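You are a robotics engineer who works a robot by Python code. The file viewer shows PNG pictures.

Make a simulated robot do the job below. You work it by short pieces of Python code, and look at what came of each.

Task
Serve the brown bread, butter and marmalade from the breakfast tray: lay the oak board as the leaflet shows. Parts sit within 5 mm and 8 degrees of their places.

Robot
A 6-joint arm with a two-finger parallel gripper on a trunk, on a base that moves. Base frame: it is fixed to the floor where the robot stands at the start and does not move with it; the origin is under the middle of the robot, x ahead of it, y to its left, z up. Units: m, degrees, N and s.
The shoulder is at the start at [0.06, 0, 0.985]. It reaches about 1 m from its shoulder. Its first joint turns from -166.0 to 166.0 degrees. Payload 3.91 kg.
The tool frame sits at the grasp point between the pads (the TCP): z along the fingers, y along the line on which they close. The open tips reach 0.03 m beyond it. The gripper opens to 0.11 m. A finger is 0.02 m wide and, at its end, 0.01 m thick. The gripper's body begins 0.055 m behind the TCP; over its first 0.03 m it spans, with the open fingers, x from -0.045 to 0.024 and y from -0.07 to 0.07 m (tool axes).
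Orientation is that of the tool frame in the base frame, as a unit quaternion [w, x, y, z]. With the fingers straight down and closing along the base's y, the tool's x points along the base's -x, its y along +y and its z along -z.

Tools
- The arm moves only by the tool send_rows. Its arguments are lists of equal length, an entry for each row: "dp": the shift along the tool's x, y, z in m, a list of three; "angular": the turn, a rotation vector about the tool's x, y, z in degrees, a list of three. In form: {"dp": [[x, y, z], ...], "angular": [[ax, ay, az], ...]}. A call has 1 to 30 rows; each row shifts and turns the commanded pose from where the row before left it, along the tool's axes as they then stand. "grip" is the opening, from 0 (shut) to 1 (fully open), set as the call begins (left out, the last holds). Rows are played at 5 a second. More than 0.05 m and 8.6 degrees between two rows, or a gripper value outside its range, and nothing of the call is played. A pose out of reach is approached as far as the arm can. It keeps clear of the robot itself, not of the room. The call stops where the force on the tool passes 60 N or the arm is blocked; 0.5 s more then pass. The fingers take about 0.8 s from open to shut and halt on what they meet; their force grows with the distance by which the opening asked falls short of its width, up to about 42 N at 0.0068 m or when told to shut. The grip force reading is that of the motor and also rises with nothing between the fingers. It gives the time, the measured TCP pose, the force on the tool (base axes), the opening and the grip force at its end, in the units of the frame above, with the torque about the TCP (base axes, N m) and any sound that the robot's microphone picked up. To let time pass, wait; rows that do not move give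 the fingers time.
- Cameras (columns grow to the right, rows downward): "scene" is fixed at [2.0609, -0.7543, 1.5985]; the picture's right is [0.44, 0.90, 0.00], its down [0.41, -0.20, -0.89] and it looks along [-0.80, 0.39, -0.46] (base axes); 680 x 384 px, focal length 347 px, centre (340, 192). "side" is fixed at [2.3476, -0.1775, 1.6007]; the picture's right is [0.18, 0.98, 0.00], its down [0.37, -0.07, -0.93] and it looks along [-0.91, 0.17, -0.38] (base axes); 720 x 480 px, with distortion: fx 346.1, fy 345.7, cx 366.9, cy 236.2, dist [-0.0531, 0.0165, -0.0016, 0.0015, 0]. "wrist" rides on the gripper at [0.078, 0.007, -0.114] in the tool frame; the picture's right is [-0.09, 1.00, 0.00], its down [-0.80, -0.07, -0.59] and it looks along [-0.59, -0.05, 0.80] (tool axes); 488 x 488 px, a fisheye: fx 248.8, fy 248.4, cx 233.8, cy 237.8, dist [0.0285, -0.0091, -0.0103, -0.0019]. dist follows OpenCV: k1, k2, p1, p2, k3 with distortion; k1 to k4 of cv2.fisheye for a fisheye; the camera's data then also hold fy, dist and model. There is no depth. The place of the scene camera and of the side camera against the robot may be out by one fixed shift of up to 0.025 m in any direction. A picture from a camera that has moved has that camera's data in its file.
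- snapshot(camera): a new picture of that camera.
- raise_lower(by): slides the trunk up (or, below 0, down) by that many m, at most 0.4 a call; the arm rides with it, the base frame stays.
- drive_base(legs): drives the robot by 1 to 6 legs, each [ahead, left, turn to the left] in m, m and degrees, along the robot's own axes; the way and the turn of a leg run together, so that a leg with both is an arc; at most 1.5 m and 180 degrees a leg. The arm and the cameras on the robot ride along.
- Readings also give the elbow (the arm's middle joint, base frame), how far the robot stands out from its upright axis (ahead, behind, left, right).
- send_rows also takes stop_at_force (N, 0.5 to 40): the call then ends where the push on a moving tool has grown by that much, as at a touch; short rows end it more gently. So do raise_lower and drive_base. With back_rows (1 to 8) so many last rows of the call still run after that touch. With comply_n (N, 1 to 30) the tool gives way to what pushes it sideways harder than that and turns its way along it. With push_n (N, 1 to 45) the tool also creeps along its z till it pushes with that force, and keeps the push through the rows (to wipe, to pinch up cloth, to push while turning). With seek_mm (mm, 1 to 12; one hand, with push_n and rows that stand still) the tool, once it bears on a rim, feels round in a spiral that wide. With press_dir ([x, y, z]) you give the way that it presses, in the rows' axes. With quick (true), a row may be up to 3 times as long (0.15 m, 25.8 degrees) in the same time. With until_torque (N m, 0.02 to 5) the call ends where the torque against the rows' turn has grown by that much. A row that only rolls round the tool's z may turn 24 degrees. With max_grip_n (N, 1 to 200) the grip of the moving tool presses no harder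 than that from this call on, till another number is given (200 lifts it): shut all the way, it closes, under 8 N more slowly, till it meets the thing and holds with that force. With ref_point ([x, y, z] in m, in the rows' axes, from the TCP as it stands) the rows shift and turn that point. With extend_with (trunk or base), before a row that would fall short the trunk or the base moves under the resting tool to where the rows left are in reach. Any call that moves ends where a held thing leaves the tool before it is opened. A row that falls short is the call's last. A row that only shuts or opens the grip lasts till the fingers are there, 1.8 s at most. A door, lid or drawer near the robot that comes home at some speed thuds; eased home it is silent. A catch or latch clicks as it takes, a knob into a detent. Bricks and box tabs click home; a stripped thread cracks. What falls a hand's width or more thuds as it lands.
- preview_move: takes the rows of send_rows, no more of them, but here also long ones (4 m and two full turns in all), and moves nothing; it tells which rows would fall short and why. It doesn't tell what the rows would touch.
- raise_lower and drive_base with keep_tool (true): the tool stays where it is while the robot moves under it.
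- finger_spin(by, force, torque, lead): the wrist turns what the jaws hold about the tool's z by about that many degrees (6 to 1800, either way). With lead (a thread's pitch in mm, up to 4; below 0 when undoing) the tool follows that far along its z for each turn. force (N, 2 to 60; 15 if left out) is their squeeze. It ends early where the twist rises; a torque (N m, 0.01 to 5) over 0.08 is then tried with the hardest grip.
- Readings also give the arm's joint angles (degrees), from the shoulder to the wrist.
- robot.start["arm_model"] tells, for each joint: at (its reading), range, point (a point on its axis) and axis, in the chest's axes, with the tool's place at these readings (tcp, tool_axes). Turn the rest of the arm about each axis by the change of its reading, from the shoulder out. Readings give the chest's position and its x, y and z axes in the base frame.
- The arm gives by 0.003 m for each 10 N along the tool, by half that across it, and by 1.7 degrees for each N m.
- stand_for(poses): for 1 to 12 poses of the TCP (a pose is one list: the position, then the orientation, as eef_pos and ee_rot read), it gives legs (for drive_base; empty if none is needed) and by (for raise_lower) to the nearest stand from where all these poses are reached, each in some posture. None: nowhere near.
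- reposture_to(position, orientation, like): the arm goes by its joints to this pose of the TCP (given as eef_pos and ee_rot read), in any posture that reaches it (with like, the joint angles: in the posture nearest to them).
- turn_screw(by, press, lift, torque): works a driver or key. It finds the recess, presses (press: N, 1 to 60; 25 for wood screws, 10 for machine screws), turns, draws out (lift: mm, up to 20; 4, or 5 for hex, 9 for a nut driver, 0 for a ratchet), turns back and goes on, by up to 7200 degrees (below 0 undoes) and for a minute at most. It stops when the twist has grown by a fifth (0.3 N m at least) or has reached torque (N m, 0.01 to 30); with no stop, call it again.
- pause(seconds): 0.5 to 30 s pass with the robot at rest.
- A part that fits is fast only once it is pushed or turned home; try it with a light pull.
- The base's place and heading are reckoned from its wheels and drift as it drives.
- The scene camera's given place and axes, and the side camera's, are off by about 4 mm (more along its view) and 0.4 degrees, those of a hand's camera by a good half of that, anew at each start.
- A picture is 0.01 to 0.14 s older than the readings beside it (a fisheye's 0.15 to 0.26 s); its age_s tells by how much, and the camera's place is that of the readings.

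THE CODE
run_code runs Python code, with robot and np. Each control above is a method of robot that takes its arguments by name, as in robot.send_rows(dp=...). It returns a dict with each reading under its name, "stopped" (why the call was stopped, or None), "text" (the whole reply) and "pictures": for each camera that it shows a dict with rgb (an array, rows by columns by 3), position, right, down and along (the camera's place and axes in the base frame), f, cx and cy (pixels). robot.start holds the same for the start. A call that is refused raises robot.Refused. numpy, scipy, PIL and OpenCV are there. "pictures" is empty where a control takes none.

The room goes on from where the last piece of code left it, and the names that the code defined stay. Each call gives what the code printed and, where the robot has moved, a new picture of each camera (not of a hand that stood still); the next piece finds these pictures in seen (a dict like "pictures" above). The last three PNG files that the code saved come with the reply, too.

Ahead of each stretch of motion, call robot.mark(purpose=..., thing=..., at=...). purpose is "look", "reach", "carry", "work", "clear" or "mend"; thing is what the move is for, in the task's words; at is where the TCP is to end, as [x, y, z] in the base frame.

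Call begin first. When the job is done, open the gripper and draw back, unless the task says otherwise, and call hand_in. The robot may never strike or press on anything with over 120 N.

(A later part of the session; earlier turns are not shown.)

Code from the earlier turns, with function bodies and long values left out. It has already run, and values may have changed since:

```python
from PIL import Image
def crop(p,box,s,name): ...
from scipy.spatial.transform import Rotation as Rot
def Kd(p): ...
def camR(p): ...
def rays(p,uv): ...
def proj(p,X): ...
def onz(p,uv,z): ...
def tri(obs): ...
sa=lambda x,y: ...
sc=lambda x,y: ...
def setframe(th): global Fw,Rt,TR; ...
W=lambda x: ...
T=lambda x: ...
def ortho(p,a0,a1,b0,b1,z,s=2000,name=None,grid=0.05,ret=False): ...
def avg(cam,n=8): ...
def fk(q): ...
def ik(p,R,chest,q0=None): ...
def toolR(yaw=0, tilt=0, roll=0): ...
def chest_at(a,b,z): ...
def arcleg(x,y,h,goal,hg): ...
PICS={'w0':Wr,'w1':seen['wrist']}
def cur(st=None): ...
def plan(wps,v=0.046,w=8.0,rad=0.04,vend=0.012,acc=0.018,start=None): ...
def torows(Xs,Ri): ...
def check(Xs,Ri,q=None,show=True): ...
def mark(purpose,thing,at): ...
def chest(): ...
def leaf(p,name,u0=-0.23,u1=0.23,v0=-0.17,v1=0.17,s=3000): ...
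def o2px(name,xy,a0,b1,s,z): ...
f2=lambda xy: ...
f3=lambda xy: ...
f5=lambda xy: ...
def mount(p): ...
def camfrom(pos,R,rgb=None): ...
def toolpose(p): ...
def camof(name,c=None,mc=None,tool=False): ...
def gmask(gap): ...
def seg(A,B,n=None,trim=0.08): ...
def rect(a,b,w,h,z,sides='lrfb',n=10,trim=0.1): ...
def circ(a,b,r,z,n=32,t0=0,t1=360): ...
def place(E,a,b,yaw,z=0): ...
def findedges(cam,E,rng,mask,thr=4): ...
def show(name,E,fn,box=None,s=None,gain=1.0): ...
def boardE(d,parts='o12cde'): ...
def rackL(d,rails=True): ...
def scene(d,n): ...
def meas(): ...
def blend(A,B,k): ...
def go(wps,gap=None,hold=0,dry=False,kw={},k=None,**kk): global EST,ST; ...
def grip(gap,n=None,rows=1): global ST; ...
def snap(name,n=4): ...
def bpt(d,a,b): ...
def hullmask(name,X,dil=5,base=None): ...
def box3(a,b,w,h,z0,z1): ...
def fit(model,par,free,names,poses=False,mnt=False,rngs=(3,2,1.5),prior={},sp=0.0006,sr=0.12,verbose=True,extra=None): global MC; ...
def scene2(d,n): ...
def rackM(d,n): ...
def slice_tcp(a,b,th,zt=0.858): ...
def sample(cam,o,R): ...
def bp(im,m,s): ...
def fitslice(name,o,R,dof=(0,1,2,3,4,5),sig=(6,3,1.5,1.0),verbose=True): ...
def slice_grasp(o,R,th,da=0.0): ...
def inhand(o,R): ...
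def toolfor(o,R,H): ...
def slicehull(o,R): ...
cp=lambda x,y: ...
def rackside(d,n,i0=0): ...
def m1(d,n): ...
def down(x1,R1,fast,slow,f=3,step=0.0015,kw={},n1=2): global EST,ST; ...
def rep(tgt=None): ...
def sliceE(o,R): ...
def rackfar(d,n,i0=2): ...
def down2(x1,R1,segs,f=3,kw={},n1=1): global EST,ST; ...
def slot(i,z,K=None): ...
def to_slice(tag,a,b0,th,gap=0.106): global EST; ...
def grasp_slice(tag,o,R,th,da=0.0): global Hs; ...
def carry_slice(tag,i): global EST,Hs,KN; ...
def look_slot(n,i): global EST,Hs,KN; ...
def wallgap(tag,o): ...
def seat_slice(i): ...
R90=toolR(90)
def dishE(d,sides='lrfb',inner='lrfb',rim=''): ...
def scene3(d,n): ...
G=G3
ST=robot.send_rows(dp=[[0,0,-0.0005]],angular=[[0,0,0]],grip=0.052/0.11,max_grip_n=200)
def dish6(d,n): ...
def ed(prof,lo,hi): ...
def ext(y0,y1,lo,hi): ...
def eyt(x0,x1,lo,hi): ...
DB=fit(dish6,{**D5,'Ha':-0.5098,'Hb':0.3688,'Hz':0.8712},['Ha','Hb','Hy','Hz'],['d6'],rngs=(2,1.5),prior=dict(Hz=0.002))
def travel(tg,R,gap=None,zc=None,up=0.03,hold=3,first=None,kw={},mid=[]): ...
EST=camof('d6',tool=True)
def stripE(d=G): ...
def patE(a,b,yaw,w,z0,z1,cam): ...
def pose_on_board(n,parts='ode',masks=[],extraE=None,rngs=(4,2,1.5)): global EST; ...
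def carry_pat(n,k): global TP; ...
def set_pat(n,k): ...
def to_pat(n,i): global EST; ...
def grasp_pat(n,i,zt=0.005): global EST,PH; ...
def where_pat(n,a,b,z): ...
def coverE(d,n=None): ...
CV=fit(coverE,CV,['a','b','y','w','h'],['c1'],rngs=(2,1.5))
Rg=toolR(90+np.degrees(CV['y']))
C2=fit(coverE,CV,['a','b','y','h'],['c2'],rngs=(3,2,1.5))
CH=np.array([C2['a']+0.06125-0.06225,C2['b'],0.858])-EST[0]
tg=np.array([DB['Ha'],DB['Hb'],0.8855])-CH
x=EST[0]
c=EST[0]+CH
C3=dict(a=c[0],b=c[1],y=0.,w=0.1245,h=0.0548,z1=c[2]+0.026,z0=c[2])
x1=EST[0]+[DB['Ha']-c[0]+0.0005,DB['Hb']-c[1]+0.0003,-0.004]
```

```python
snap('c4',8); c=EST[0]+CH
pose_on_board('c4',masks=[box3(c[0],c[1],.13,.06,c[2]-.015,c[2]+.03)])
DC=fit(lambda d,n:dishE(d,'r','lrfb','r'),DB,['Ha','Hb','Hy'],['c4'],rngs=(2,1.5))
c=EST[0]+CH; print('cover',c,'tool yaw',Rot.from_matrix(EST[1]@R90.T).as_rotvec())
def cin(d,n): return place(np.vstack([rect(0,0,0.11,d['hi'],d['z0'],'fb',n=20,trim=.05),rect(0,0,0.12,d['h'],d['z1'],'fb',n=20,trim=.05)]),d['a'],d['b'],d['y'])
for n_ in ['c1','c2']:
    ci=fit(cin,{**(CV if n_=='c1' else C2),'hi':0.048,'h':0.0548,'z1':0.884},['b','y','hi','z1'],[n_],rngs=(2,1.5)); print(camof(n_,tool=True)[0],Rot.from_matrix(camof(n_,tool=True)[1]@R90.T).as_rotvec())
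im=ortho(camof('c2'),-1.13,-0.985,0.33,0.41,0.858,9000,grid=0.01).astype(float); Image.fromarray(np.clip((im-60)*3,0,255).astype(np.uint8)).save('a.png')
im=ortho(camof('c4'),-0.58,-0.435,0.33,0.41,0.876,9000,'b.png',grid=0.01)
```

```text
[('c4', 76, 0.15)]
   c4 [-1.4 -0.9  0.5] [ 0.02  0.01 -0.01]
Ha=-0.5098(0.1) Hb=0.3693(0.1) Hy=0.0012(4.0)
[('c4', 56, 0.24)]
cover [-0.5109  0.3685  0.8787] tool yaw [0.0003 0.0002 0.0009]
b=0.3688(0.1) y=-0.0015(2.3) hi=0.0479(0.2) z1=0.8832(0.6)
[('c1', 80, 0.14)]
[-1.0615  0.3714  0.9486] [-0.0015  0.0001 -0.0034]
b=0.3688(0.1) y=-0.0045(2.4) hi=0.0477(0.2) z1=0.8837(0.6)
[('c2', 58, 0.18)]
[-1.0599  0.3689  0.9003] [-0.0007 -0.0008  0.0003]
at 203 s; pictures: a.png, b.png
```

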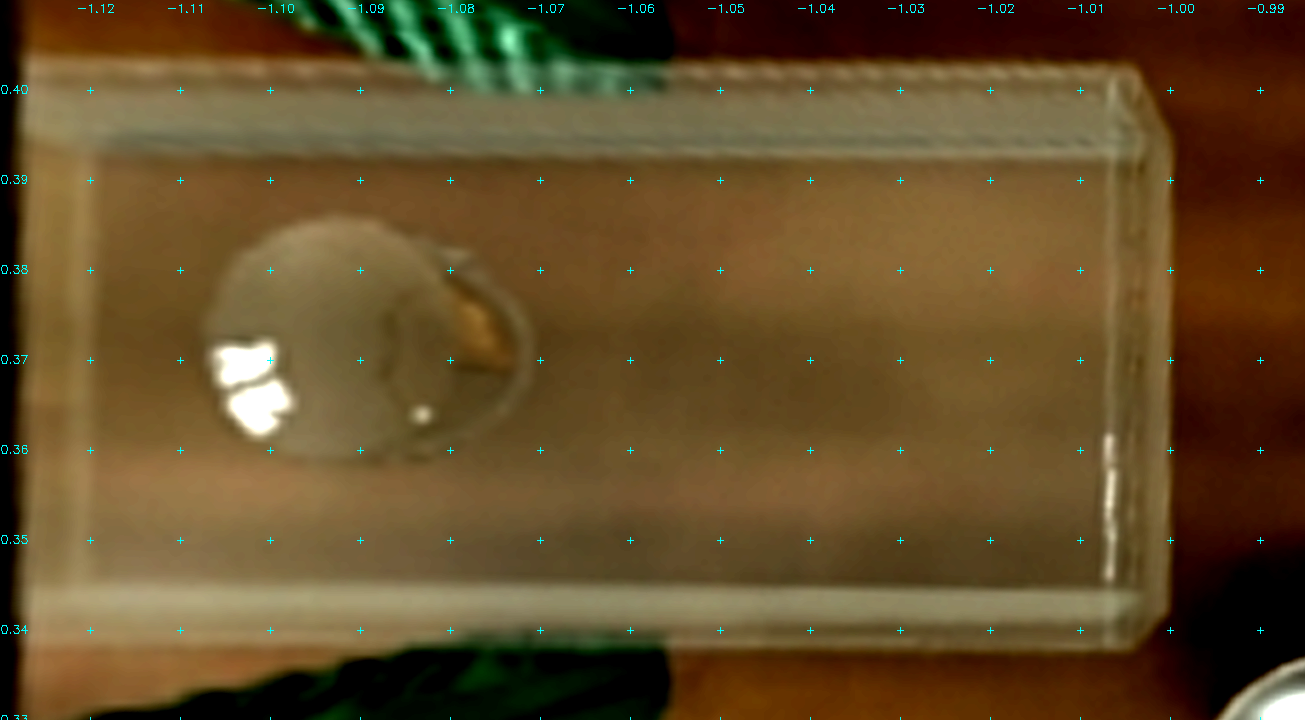

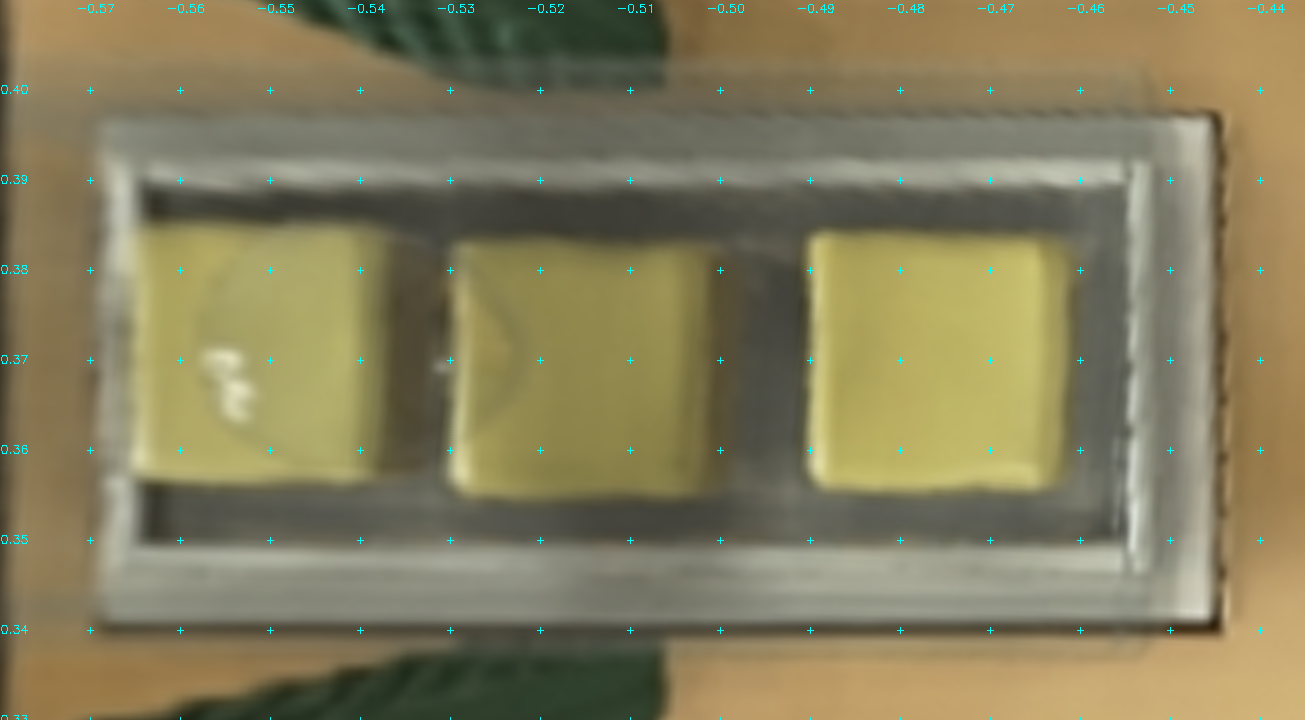

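```python
z1=EST[0][2]; x1=EST[0]+[0.0010,0.0010,0.0012]
mark('mend','butter dish cover',x1-[0,0,0.006])
down2(x1,Rot.from_euler('z',0.004).as_matrix()@EST[1],[(0.011,0.0015)],f=3,n1=2)
print('sank',z1-EST[0][2])
```

```text
t 204.9 meas [-0.5072  0.3695  0.9199] err mm [0.4 0.  8.7] deg [-0.15 -0.15 -0.13] F [-0.9 -0.3 -1.1] M [ 0.03 -0.04 -0.03] gap 0.0544 gf 16.2 stopped stopped in row 6: the force on the tool changed by as much as was asked; th
EST [-0.5076  0.3695  0.9205]
sank 0.000578873610986963
at 205 s; pictures: scene, wrist, side
```

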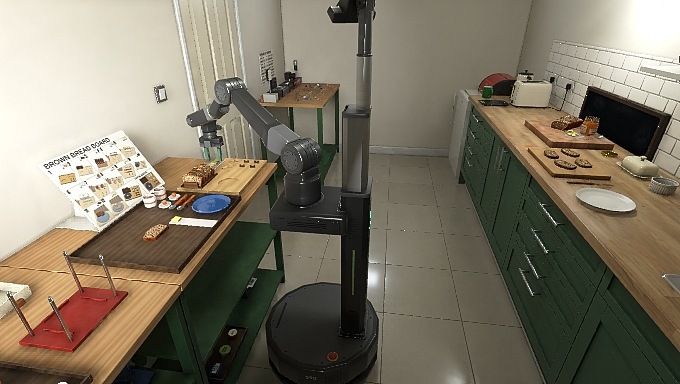

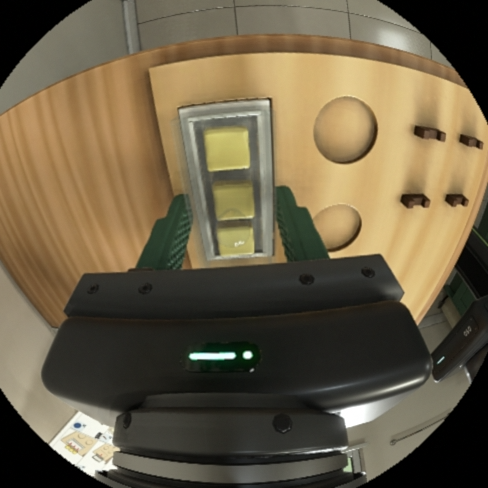

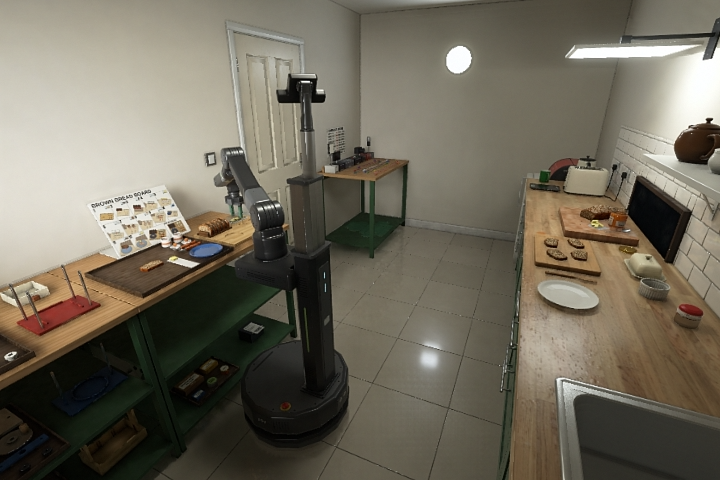

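```python
snap('c5',12); c=EST[0]+CH
pose_on_board('c5',masks=[box3(c[0],c[1],.13,.06,c[2]-.015,c[2]+.03)])
DC=fit(lambda d,n:dishE(d,'r','lrfb','r'),DB,['Ha','Hb','Hy'],['c5'],rngs=(2,1.5))
c=EST[0]+CH; print('cover',c,'tool yaw',Rot.from_matrix(EST[1]@R90.T).as_rotvec())
im=ortho(camof('c5'),-0.58,-0.435,0.33,0.41,0.8765,9000,grid=0.01).astype(float); Image.fromarray(np.clip((im-70)*2,0,255).astype(np.uint8)).save('a.png')
im=ortho(camof('d2'),-1.135,-0.99,0.405,0.485,0.870,9000,grid=0.01).astype(float); Image.fromarray(np.clip((im-140)*2.2,0,255).astype(np.uint8)).save('b.png')
im=ortho(camof('c1'),-1.135,-0.99,0.33,0.41,0.858,9000,grid=0.01).astype(float); Image.fromarray(np.clip((im-60)*4,0,255).astype(np.uint8)).save('c.png')
```

```text
[('c5', 76, 0.17)]
   c5 [-0.7 -0.2 -0.1] [ 0.04 -0.01 -0.12]
Ha=-0.5101(0.1) Hb=0.3693(0.1) Hy=0.0014(3.6)
[('c5', 60, 0.19)]
cover [-0.5105  0.3693  0.878 ] tool yaw [0.001  0.0001 0.0027]
at 205 s; pictures: a.png, b.png, c.png
```

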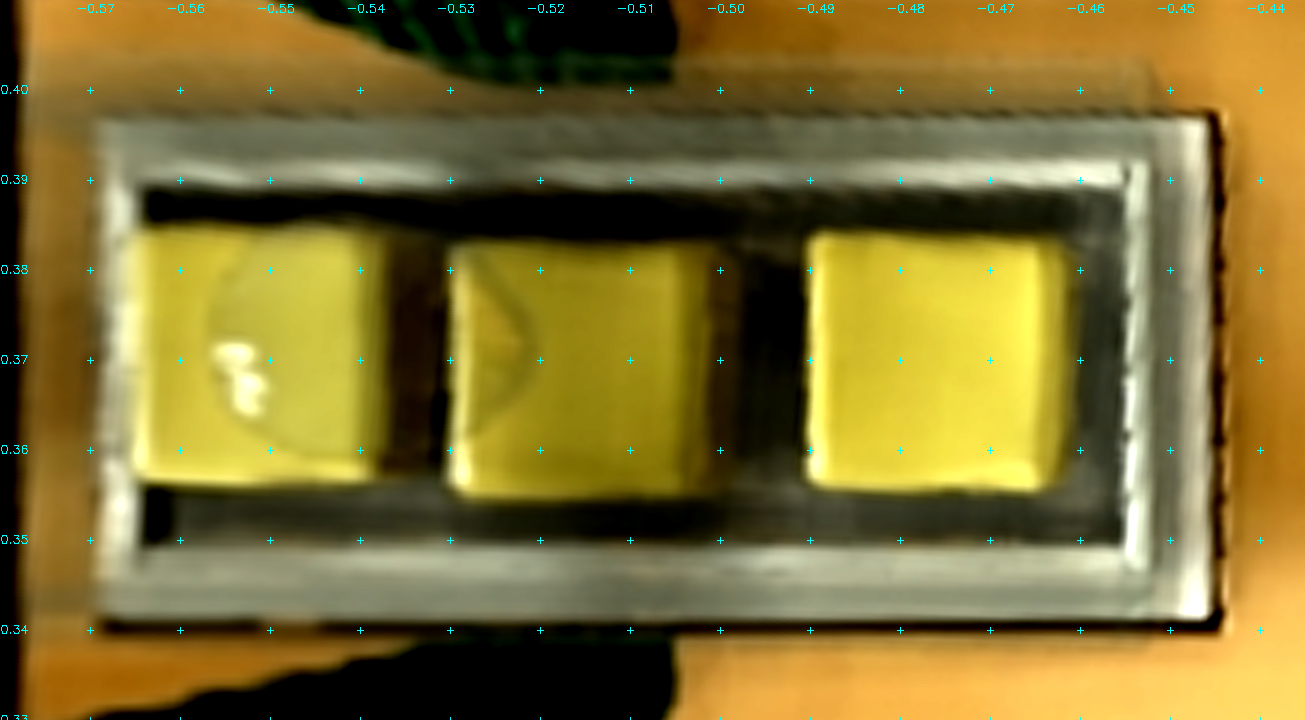

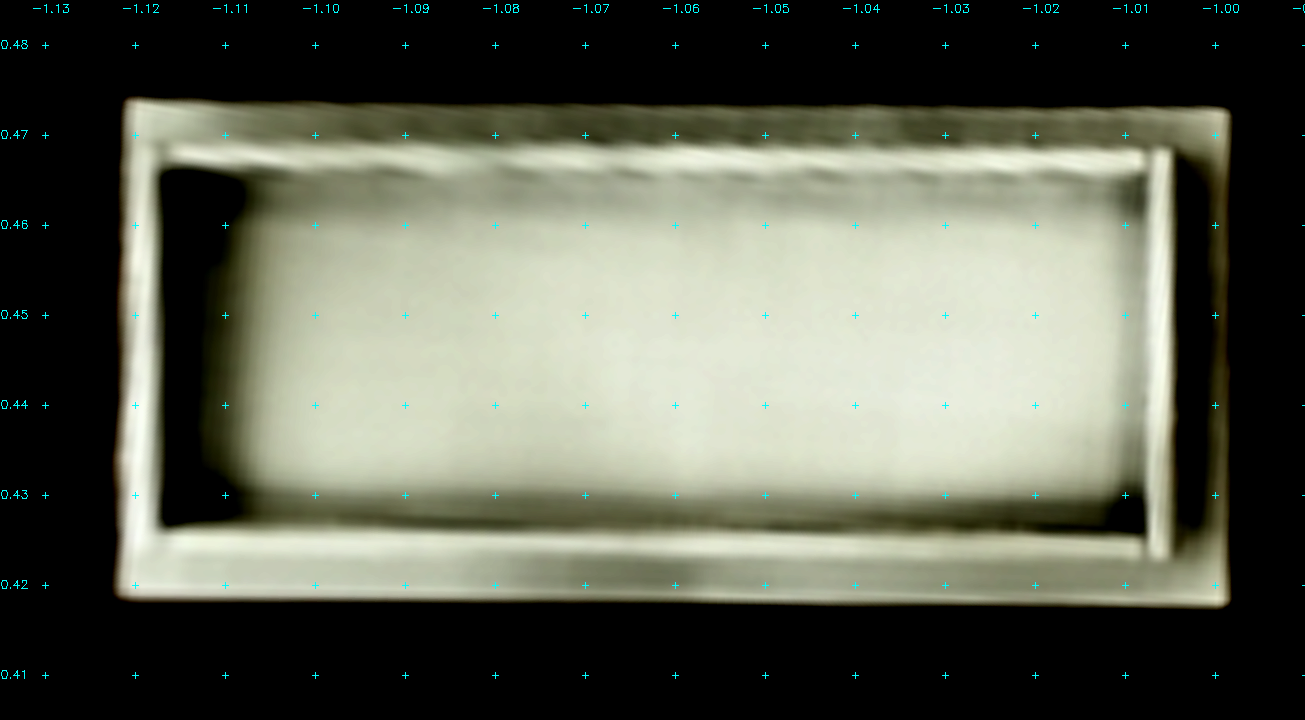

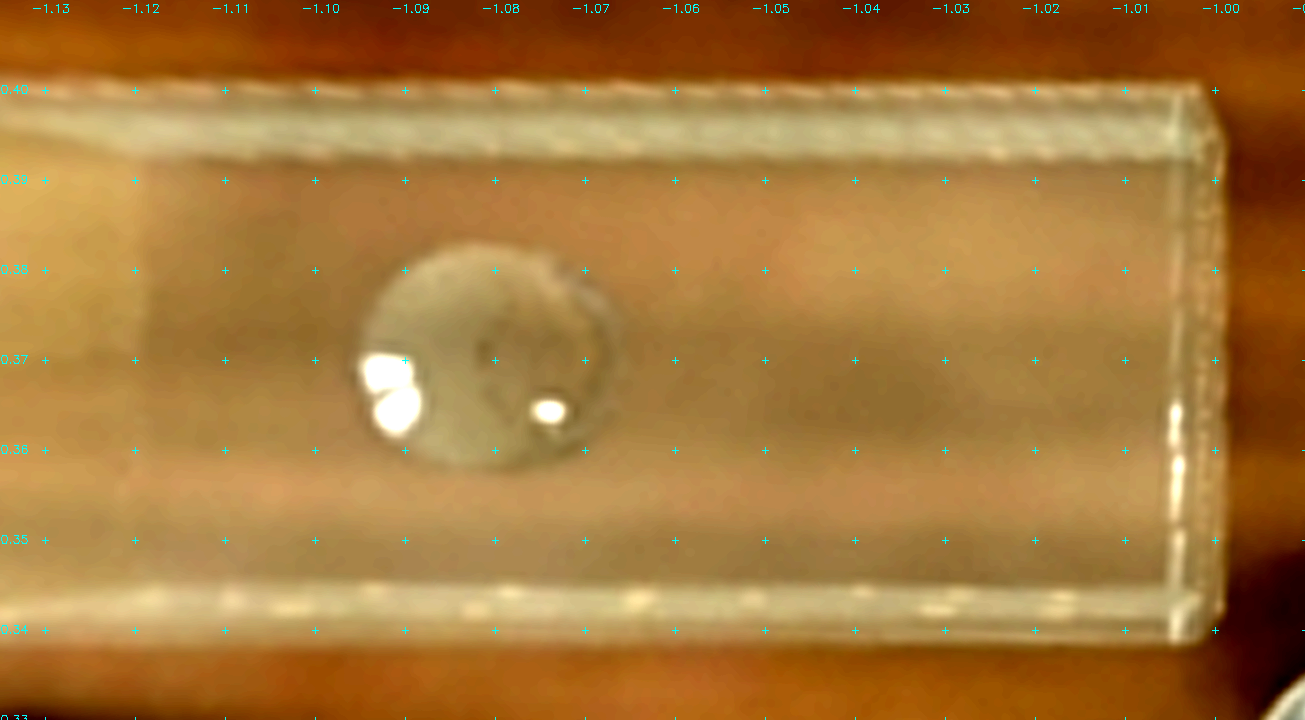

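```python
z1=EST[0][2]; x1=EST[0]+[0.0015,0.0001,0.0012]
mark('mend','butter dish cover',x1-[0,0,0.006])
down2(x1,Rot.from_euler('z',0.002).as_matrix()@EST[1],[(0.011,0.0015)],f=3,n1=2)
print('sank',z1-EST[0][2])
```

```text
t 207.1 meas [-0.5045  0.3686  0.9159] err mm [ 2.2 -0.8  5.4] deg [-0.16 -0.16 -0.14] F [-0.3  0.6 -1.3] M [-0.01  0.02  0.01] gap 0.0544 gf 16.4 stopped stopped in row 8: the force on the tool changed by as much as was asked; th
EST [-0.5068  0.3694  0.9163]
sank 0.004031588718182322
at 207 s; pictures: scene, wrist, side
```

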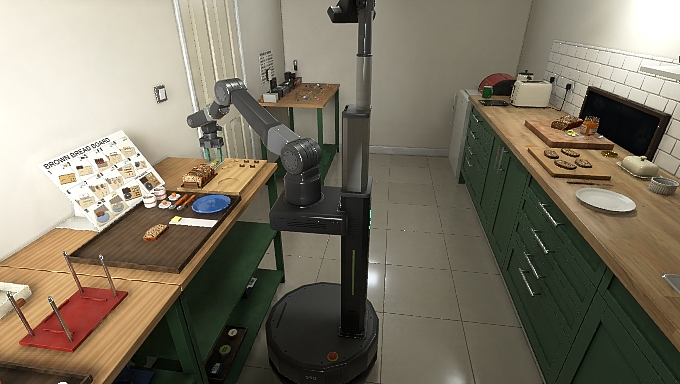

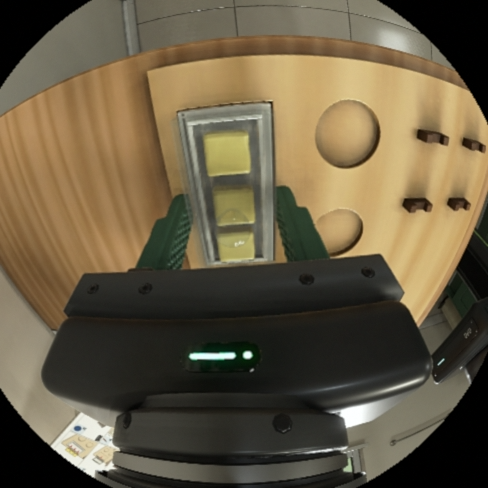

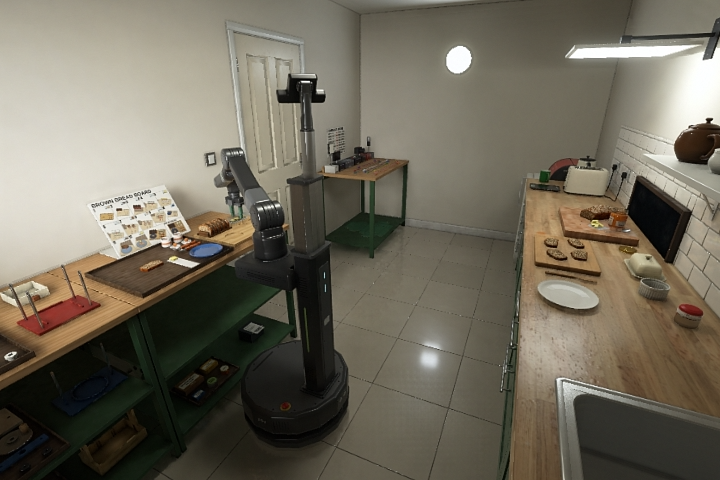

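```python
NE=np.array([[0,0,0,1,0,0.]])
def montage(items,fn,H=480):
    ims=[]
    for n_,box in items:
        im=Image.fromarray(PICS[n_]['rgb']).crop(box); s=H/im.height; ims.append(im.resize((int(im.width*s),H),Image.BICUBIC))
    Wd=1400; c=Image.new('RGB',(Wd,2*H+5)); x=y=0
    for im in ims:
        if x+im.width>Wd: x=0;y+=H+5
        c.paste(im,(x,y)); x+=im.width+5
    c.save(fn)
montage([('w9',(375,185,488,310)),('c2',(15,0,245,105)),('w5',(0,150,70,255)),('c1',(60,0,245,95))],'a.png',H=430)
for z,fn in((0.905,'b.png'),):
    ims=[ortho(camof(n_),-0.99,-0.84,0.41,0.49,z,4500,grid=0.01) for n_ in ['w3','w8','w9','d1','c1','c2']]
    Image.fromarray(np.vstack([np.hstack(ims[i:i+2]) for i in(0,2,4)])).save(fn)
```

```text
at 207 s; pictures: a.png, b.png
```

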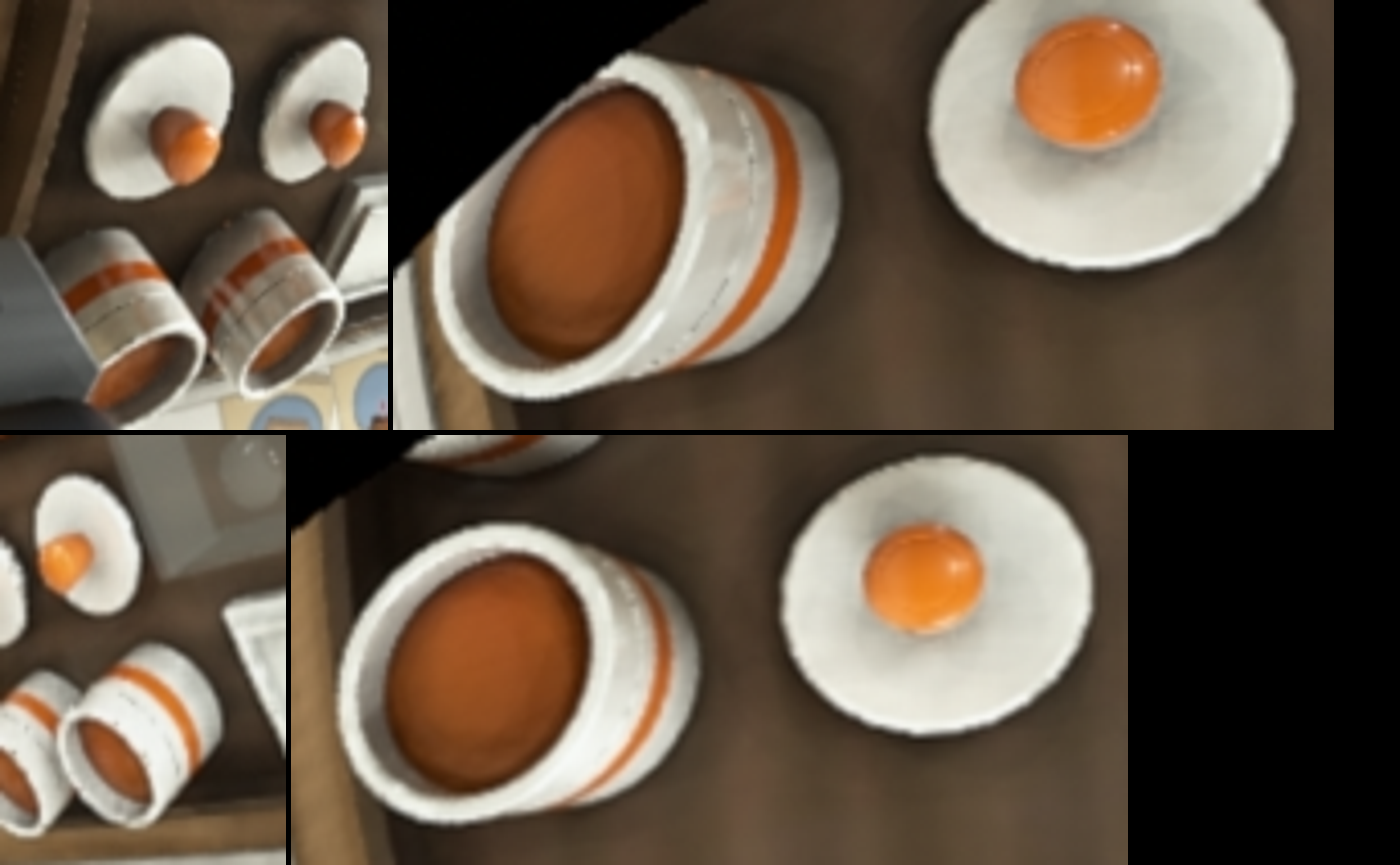

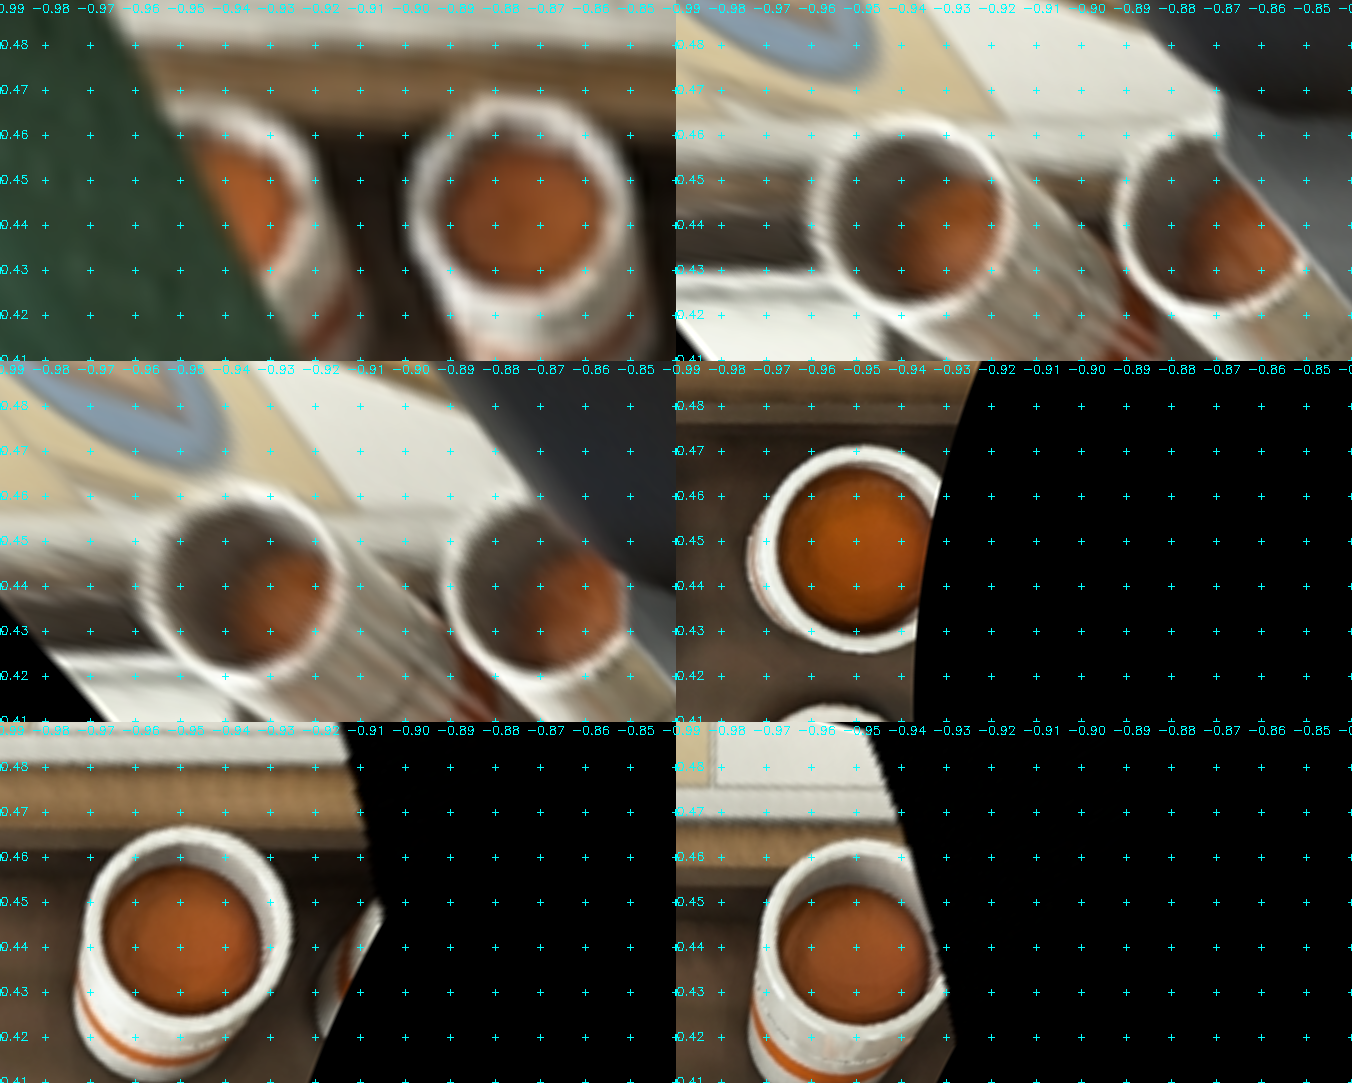

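```python
PT=dict(a=-0.947,b=0.449,ro=0.0235,ri=0.0203,z=0.898)
def potrim(d,n,inner=True):
    c=T(camof(n)['position']); t=np.degrees(np.arctan2(d['b']-c[1],d['a']-c[0]))
    E=[circ(d['a'],d['b'],d['ro'],d['z'],24,t-90,t+90)]
    if inner: E.append(circ(d['a'],d['b'],d['ri'],d['z'],24,t+90,t+270))
    return np.vstack(E)
PT=fit(potrim,PT,list(PT),['d1','d2','d3','c1','c2','w8','w9'],rngs=(4,3,2,1.5))
mark('clear','butter dish cover',EST[0]+[0,0,0.05]); grip(0.063,n=200)
tg=np.array([PT['a'],PT['b'],0.948]); mark('reach','marmalade pot',[tg[0],tg[1],0.906])
travel(tg,R90,zc=1.0,up=0.04)
snap('p1a')
P1=fit(potrim,PT,['a','b'],['p1a'],rngs=(4,2,1.5))
show('p1a',potrim(P1,'p1a'),'a.png',box=(130,0,420,280))
```

```text
a=-0.9467(0.1) b=0.4483(0.1) ro=0.0239(0.1) ri=0.0207(0.1) z=0.8972(0.2)
[('d1', 32, 1.19), ('d2', 29, 0.43), ('d3', 22, 0.88), ('c1', 48, 0.21), ('c2', 27, 0.91), ('w8', 46, 0.39), ('w9', 46, 0.43)]
t 207.6 meas [-0.5044  0.3684  0.916 ] err mm [ 2.3 -1.  -0.3] deg [-0.18 -0.15 -0.14] F [-0.2  0.5  0.6] M [ 0.02 -0.03  0.02] gap 0.0632 gf 0.0 stopped 
   > mean force: [-0.14, 0.19, -0.35]
t 211.7 meas [-0.9447  0.4485  0.946 ] err mm [ 2.   0.1 -2. ] deg [-0.1  -0.17  0.13] F [-1.1  0.2 -0.1] M [-0.02 -0.01 -0.02] gap 0.0632 gf 0.0 stopped 
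   > mean force: [0.06, 0.01, 0.1]
a=-0.9464(0.1) b=0.4484(0.1)
[('p1a', 48, 0.17)]
at 212 s; pictures: scene, wrist, side, a.png
```

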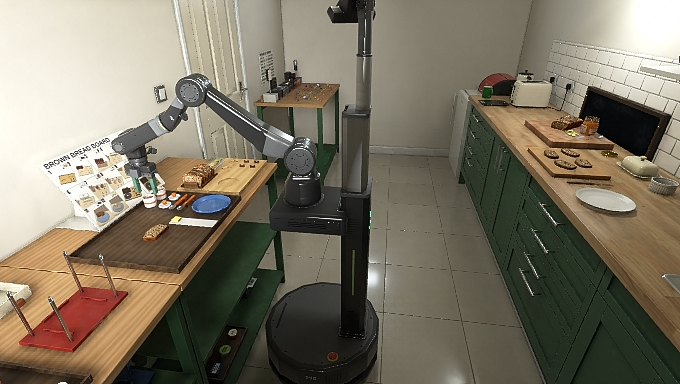

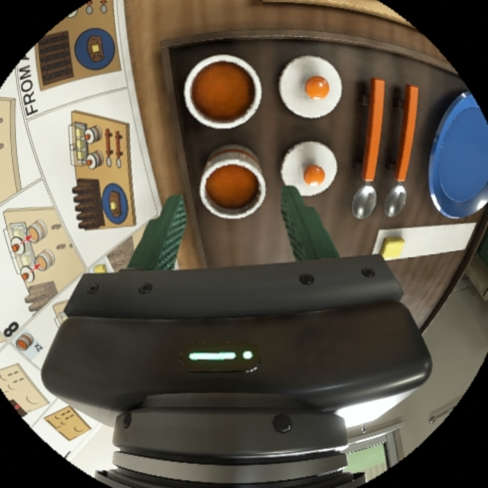

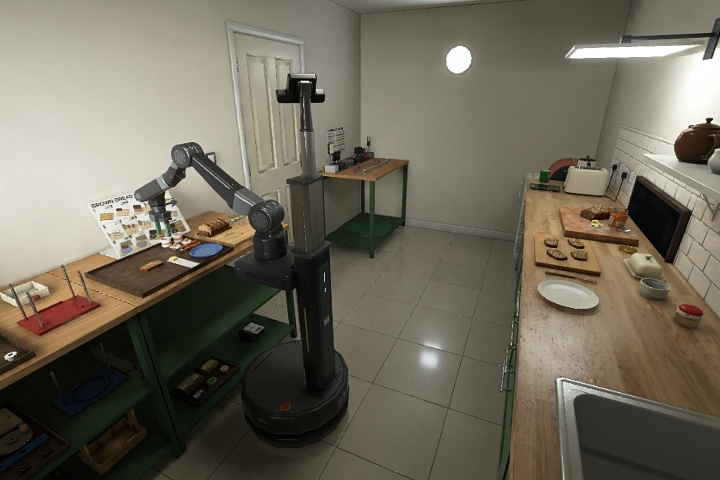

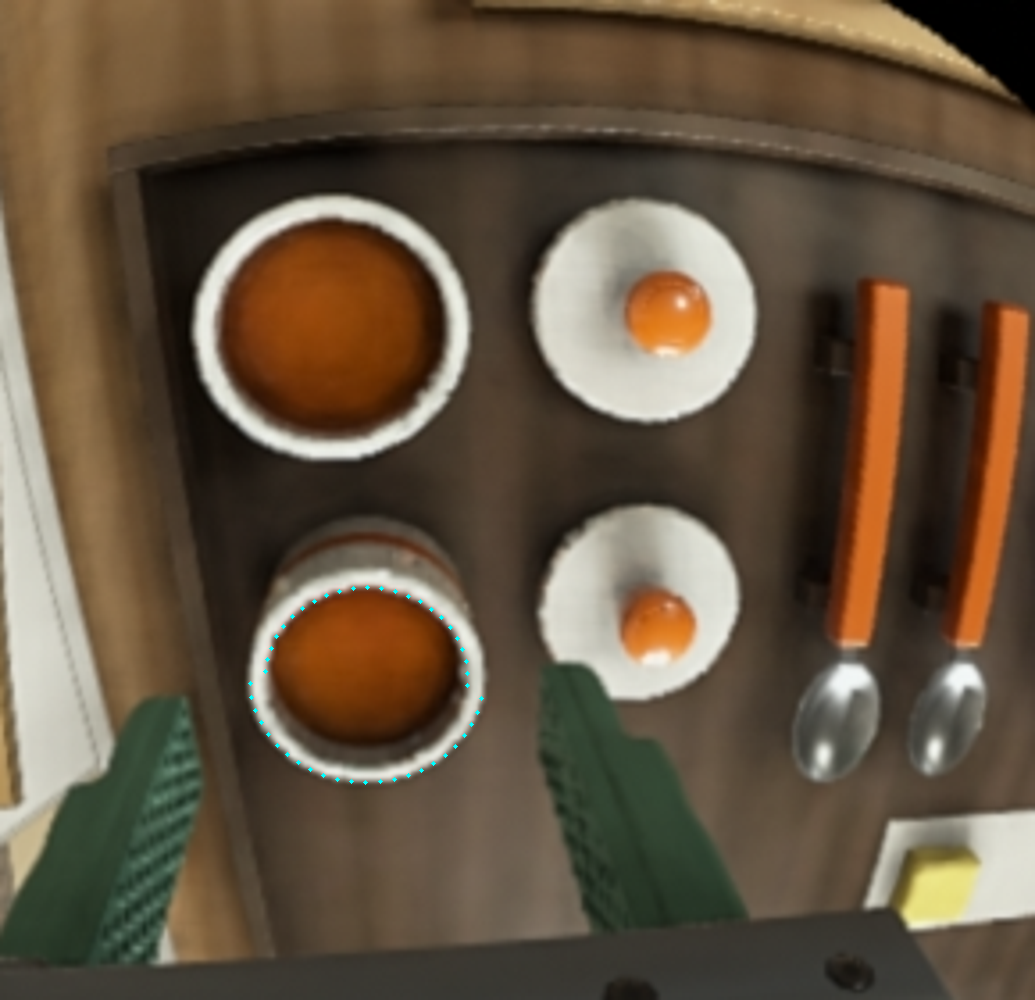

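```python
def take_pot(tag,P_,ca):
    global PHp,zp0,TGP,EST
    tg=np.array([P_['a'],P_['b'],0.908])
    go([(tg+[0,0,0.027],R90,0.005),(tg,R90)],kw=dict(stop_at_force=3),k=0.3)
    if ST['stopped']: return
    grip(0,n=14); zp0=meas()[0][2]; ze=EST[0][2]
    if not 0.044<ST['finger_gap']<0.05: return
    TGP=bpt(G,ca,G['c2b']); tg=np.r_[TGP,ze+0.012+0.007]
    mark('carry','marmalade pot',tg-[0,0,0.013]); x=EST[0]
    go([([x[0],x[1],1.005],EST[1],0.03),([tg[0],tg[1],1.005],R90,0.04),(tg,R90)],hold=3)
    look_pot(tag+'c',ze)
def look_pot(n,ze):
    global PP
    snap(n); x=EST[0]; zt=PT['z']+x[2]-ze
    ms=[box3(x[0],x[1],.05,.05,zt-.04,zt),box3(DB['Ha'],DB['Hb'],.13,.06,.87,.90)]+POTMASK
    pose_on_board(n,masks=ms); x=EST[0]
    PP=fit(potrim,{**PT,'a':x[0],'b':x[1],'z':PT['z']+x[2]-ze},['a','b','z'],[n],rngs=(4,2,1.5),prior=dict(z=0.001)); print('target',TGP,'tcp',x)
    show(n,np.vstack([potrim(PP,n),boardE(G,'ode')]),'a.png',box=(110,0,420,280))
POTMASK=[]
take_pot('p1',P1,G['c2a'])
```

```text
t 213.6 meas [-0.9469  0.4486  0.9084] err mm [-0.5  0.2  0.4] deg [-0.19 -0.17  0.11] F [-0.4  0.1 -0.2] M [ 0.02  0.   -0.03] gap 0.0632 gf 0.0 stopped 
t 215.2 meas [-0.9467  0.4491  0.9086] err mm [-0.1  0.6  0.5] deg [-0.12  0.51  0.03] F [0.6 0.2 2.3] M [0.03 0.01 0.  ] gap 0.048 gf 12.8 stopped 
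   > mean force: [-0.05, -0.1, 0.28]
t 219.5 meas [-0.5509  0.2863  0.9264] err mm [ 0.9  0.  -0.7] deg [-0.28  0.47  0.23] F [-0.7  0.6 -0.9] M [-0.   -0.01  0.02] gap 0.0479 gf 13.1 stopped 
   > mean force: [-0.16, -0.07, -1.13]

[('p1c', 46, 0.15)]
   p1c [ 0.2 -0.6 -0.4] [-0.03  0.03 -0.02]
a=-0.5519(0.3) b=0.2857(0.2) z=0.9145(0.5)
[('p1c', 35, 0.23)]
target [-0.5518  0.2863] tcp [-0.5511  0.2857  0.9263]
at 220 s; pictures: scene, wrist, side, a.png
```

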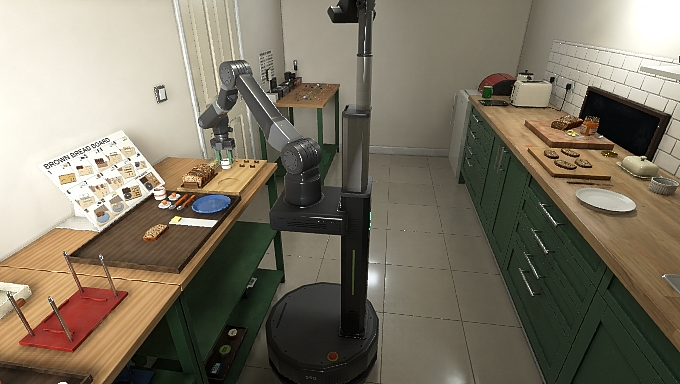

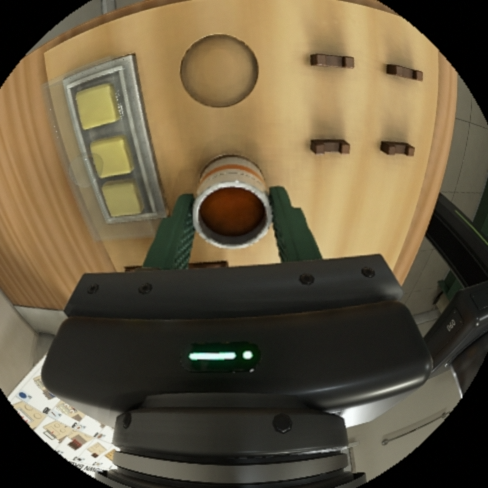

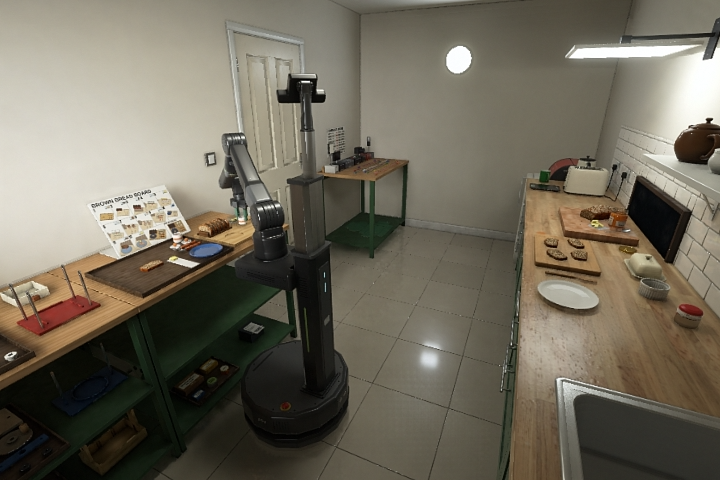

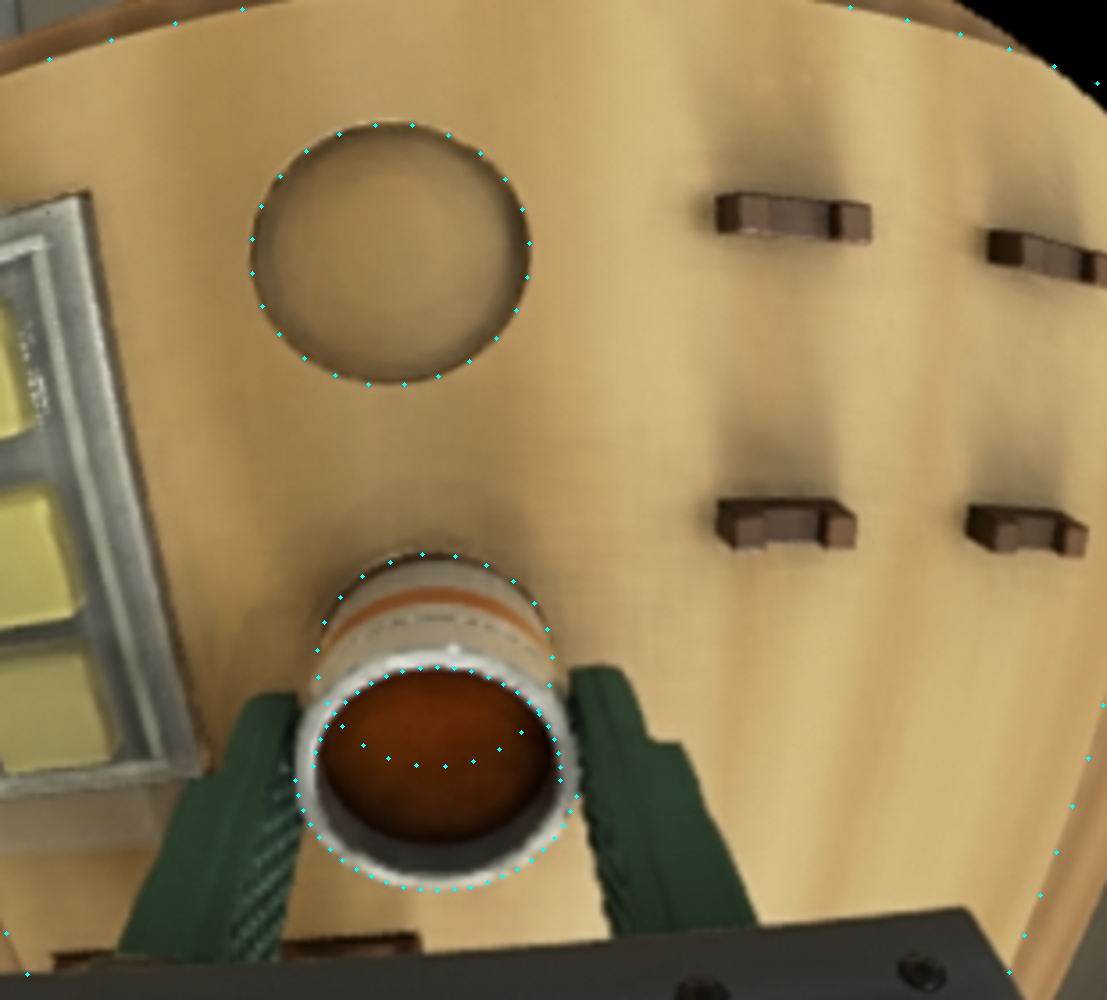

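```python
def seat_pot():
    x1=EST[0]+[TGP[0]-PP['a']+0.0007,TGP[1]-PP['b']+0.0005,-0.003]
    down2(x1,EST[1],[(0.015,0.002)],f=3,n1=2)
    h=meas()[0][2]-zp0; print('above pick height',h); return h<0.0088
ok=seat_pot()
def to_pot2():
    global P2
    mark('clear','marmalade pot',EST[0]+[0,0,0.05]); grip(0.063,n=200)
    tg=np.array([PT['a']+0.0703,PT['b']-0.0004,0.948]); mark('reach','marmalade pot',[tg[0],tg[1],0.908])
    travel(tg,R90,zc=1.0,up=0.04)
    snap('p2a')
    P2=fit(potrim,{**PT,'a':tg[0]},['a','b'],['p2a'],rngs=(4,2,1.5))
    show('p2a',potrim(P2,'p2a'),'a.png',box=(130,0,420,280))
if ok: to_pot2()
```

```text
t 221.8 meas [-0.5508  0.2869  0.9144] err mm [-0.5  0.2  6.1] deg [0.02 0.13 0.06] F [-0.4  0.4  0.6] M [ 0.05 -0.02  0.  ] gap 0.0479 gf 12.6 stopped stopped in row 9: the force on the tool changed by as much as was asked; th
EST [-0.5503  0.2867  0.9143]
above pick height 0.005775312622773643
t 222.5 meas [-0.5506  0.2867  0.9143] err mm [-0.3 -0.1  0. ] deg [-0.1   0.25  0.06] F [ 0.1 -0.3  1.1] M [0.04 0.03 0.  ] gap 0.0626 gf 0.0 stopped 
   > mean force: [0.14, -0.27, 0.11]
t 226.5 meas [-0.8761  0.4494  0.9487] err mm [0.3 1.5 0.7] deg [ 0.21 -0.18 -0.33] F [-0.  -0.1 -0.1] M [-0.01  0.01 -0.03] gap 0.0626 gf 0.0 stopped 
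   > mean force: [-0.12, 0.17, -0.05]
a=-0.8767(0.1) b=0.4479(0.1)
[('p2a', 48, 0.17)]
at 227 s; pictures: scene, wrist, side, a.png
```

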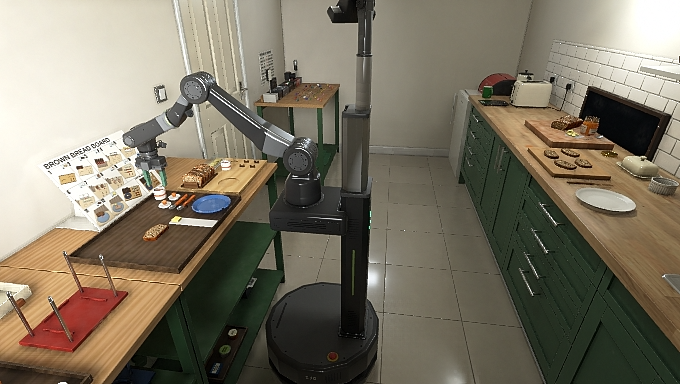

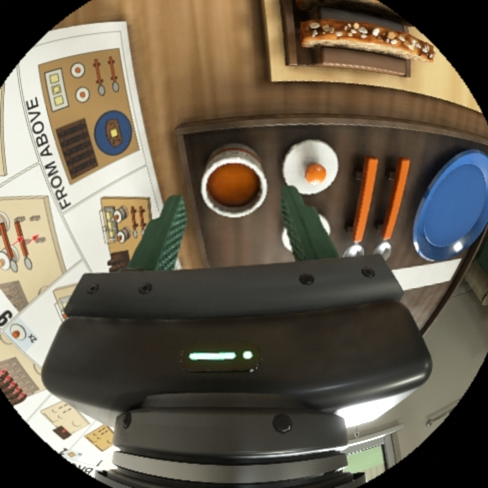

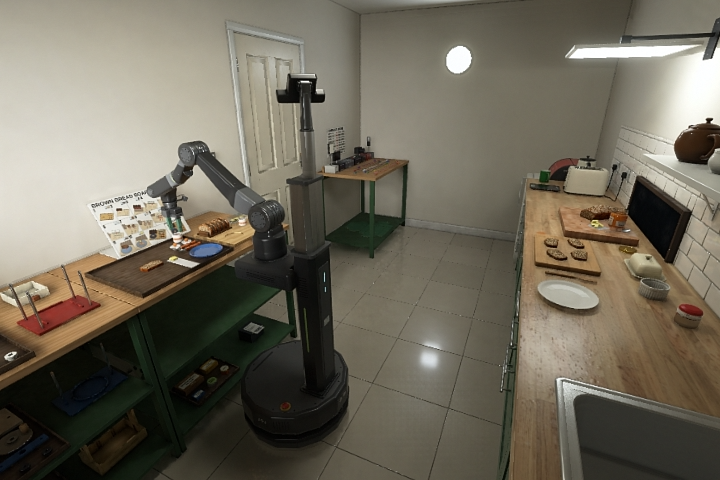

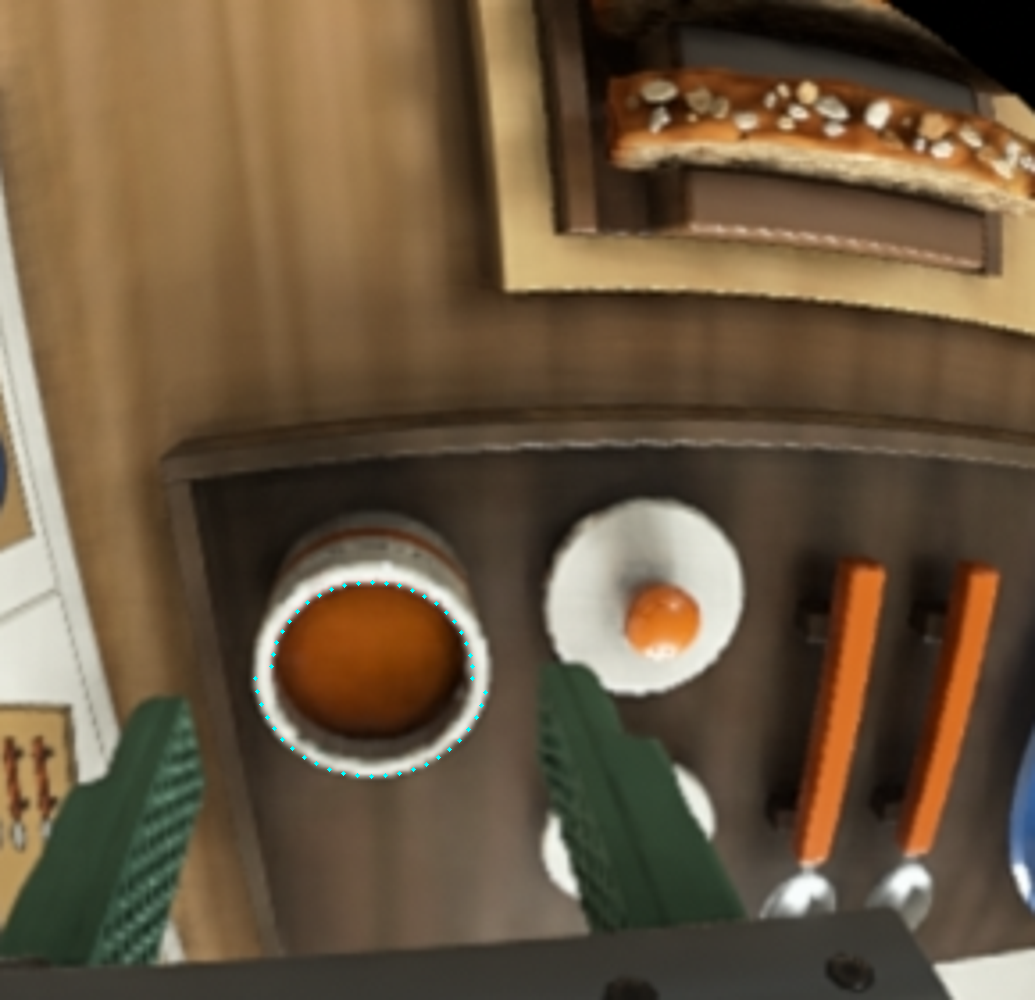

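```python
pot1=bpt(G,G['c2a'],G['c2b']); POTMASK=[box3(pot1[0],pot1[1],.05,.05,.865,.905)]
take_pot('p2',P2,G['c3a'])
```

```text
t 228.6 meas [-0.8761  0.4493  0.9083] err mm [0.6 1.4 0.3] deg [0.   0.09 0.07] F [ 0.1  0.6 -0.4] M [ 0.   -0.02 -0.02] gap 0.0626 gf 0.1 stopped 
t 230.1 meas [-0.8763  0.4488  0.9086] err mm [0.2 0.5 0.5] deg [0.12 0.12 0.06] F [0.1 0.2 2.1] M [-0.06  0.01  0.  ] gap 0.0477 gf 12.2 stopped 
   > mean force: [-0.04, -0.01, 0.15]
t 234.5 meas [-0.4695  0.2851  0.9285] err mm [-1.5 -1.2  1.4] deg [0.09 0.22 0.14] F [ 0.6  0.7 -1.6] M [0.02 0.03 0.01] gap 0.0477 gf 11.5 stopped 
   > mean force: [0.03, 0.09, -1.37]

[('p2c', 37, 0.11)]
   p2c [-1.1 -0.2 -0.7] [-0.    0.01 -0.03]
a=-0.4707(0.3) b=0.2856(0.2) z=0.9159(0.5)
[('p2c', 35, 0.18)]
target [-0.4681  0.2863] tcp [-0.4701  0.2854  0.9272]
at 235 s; pictures: scene, wrist, side, a.png
```

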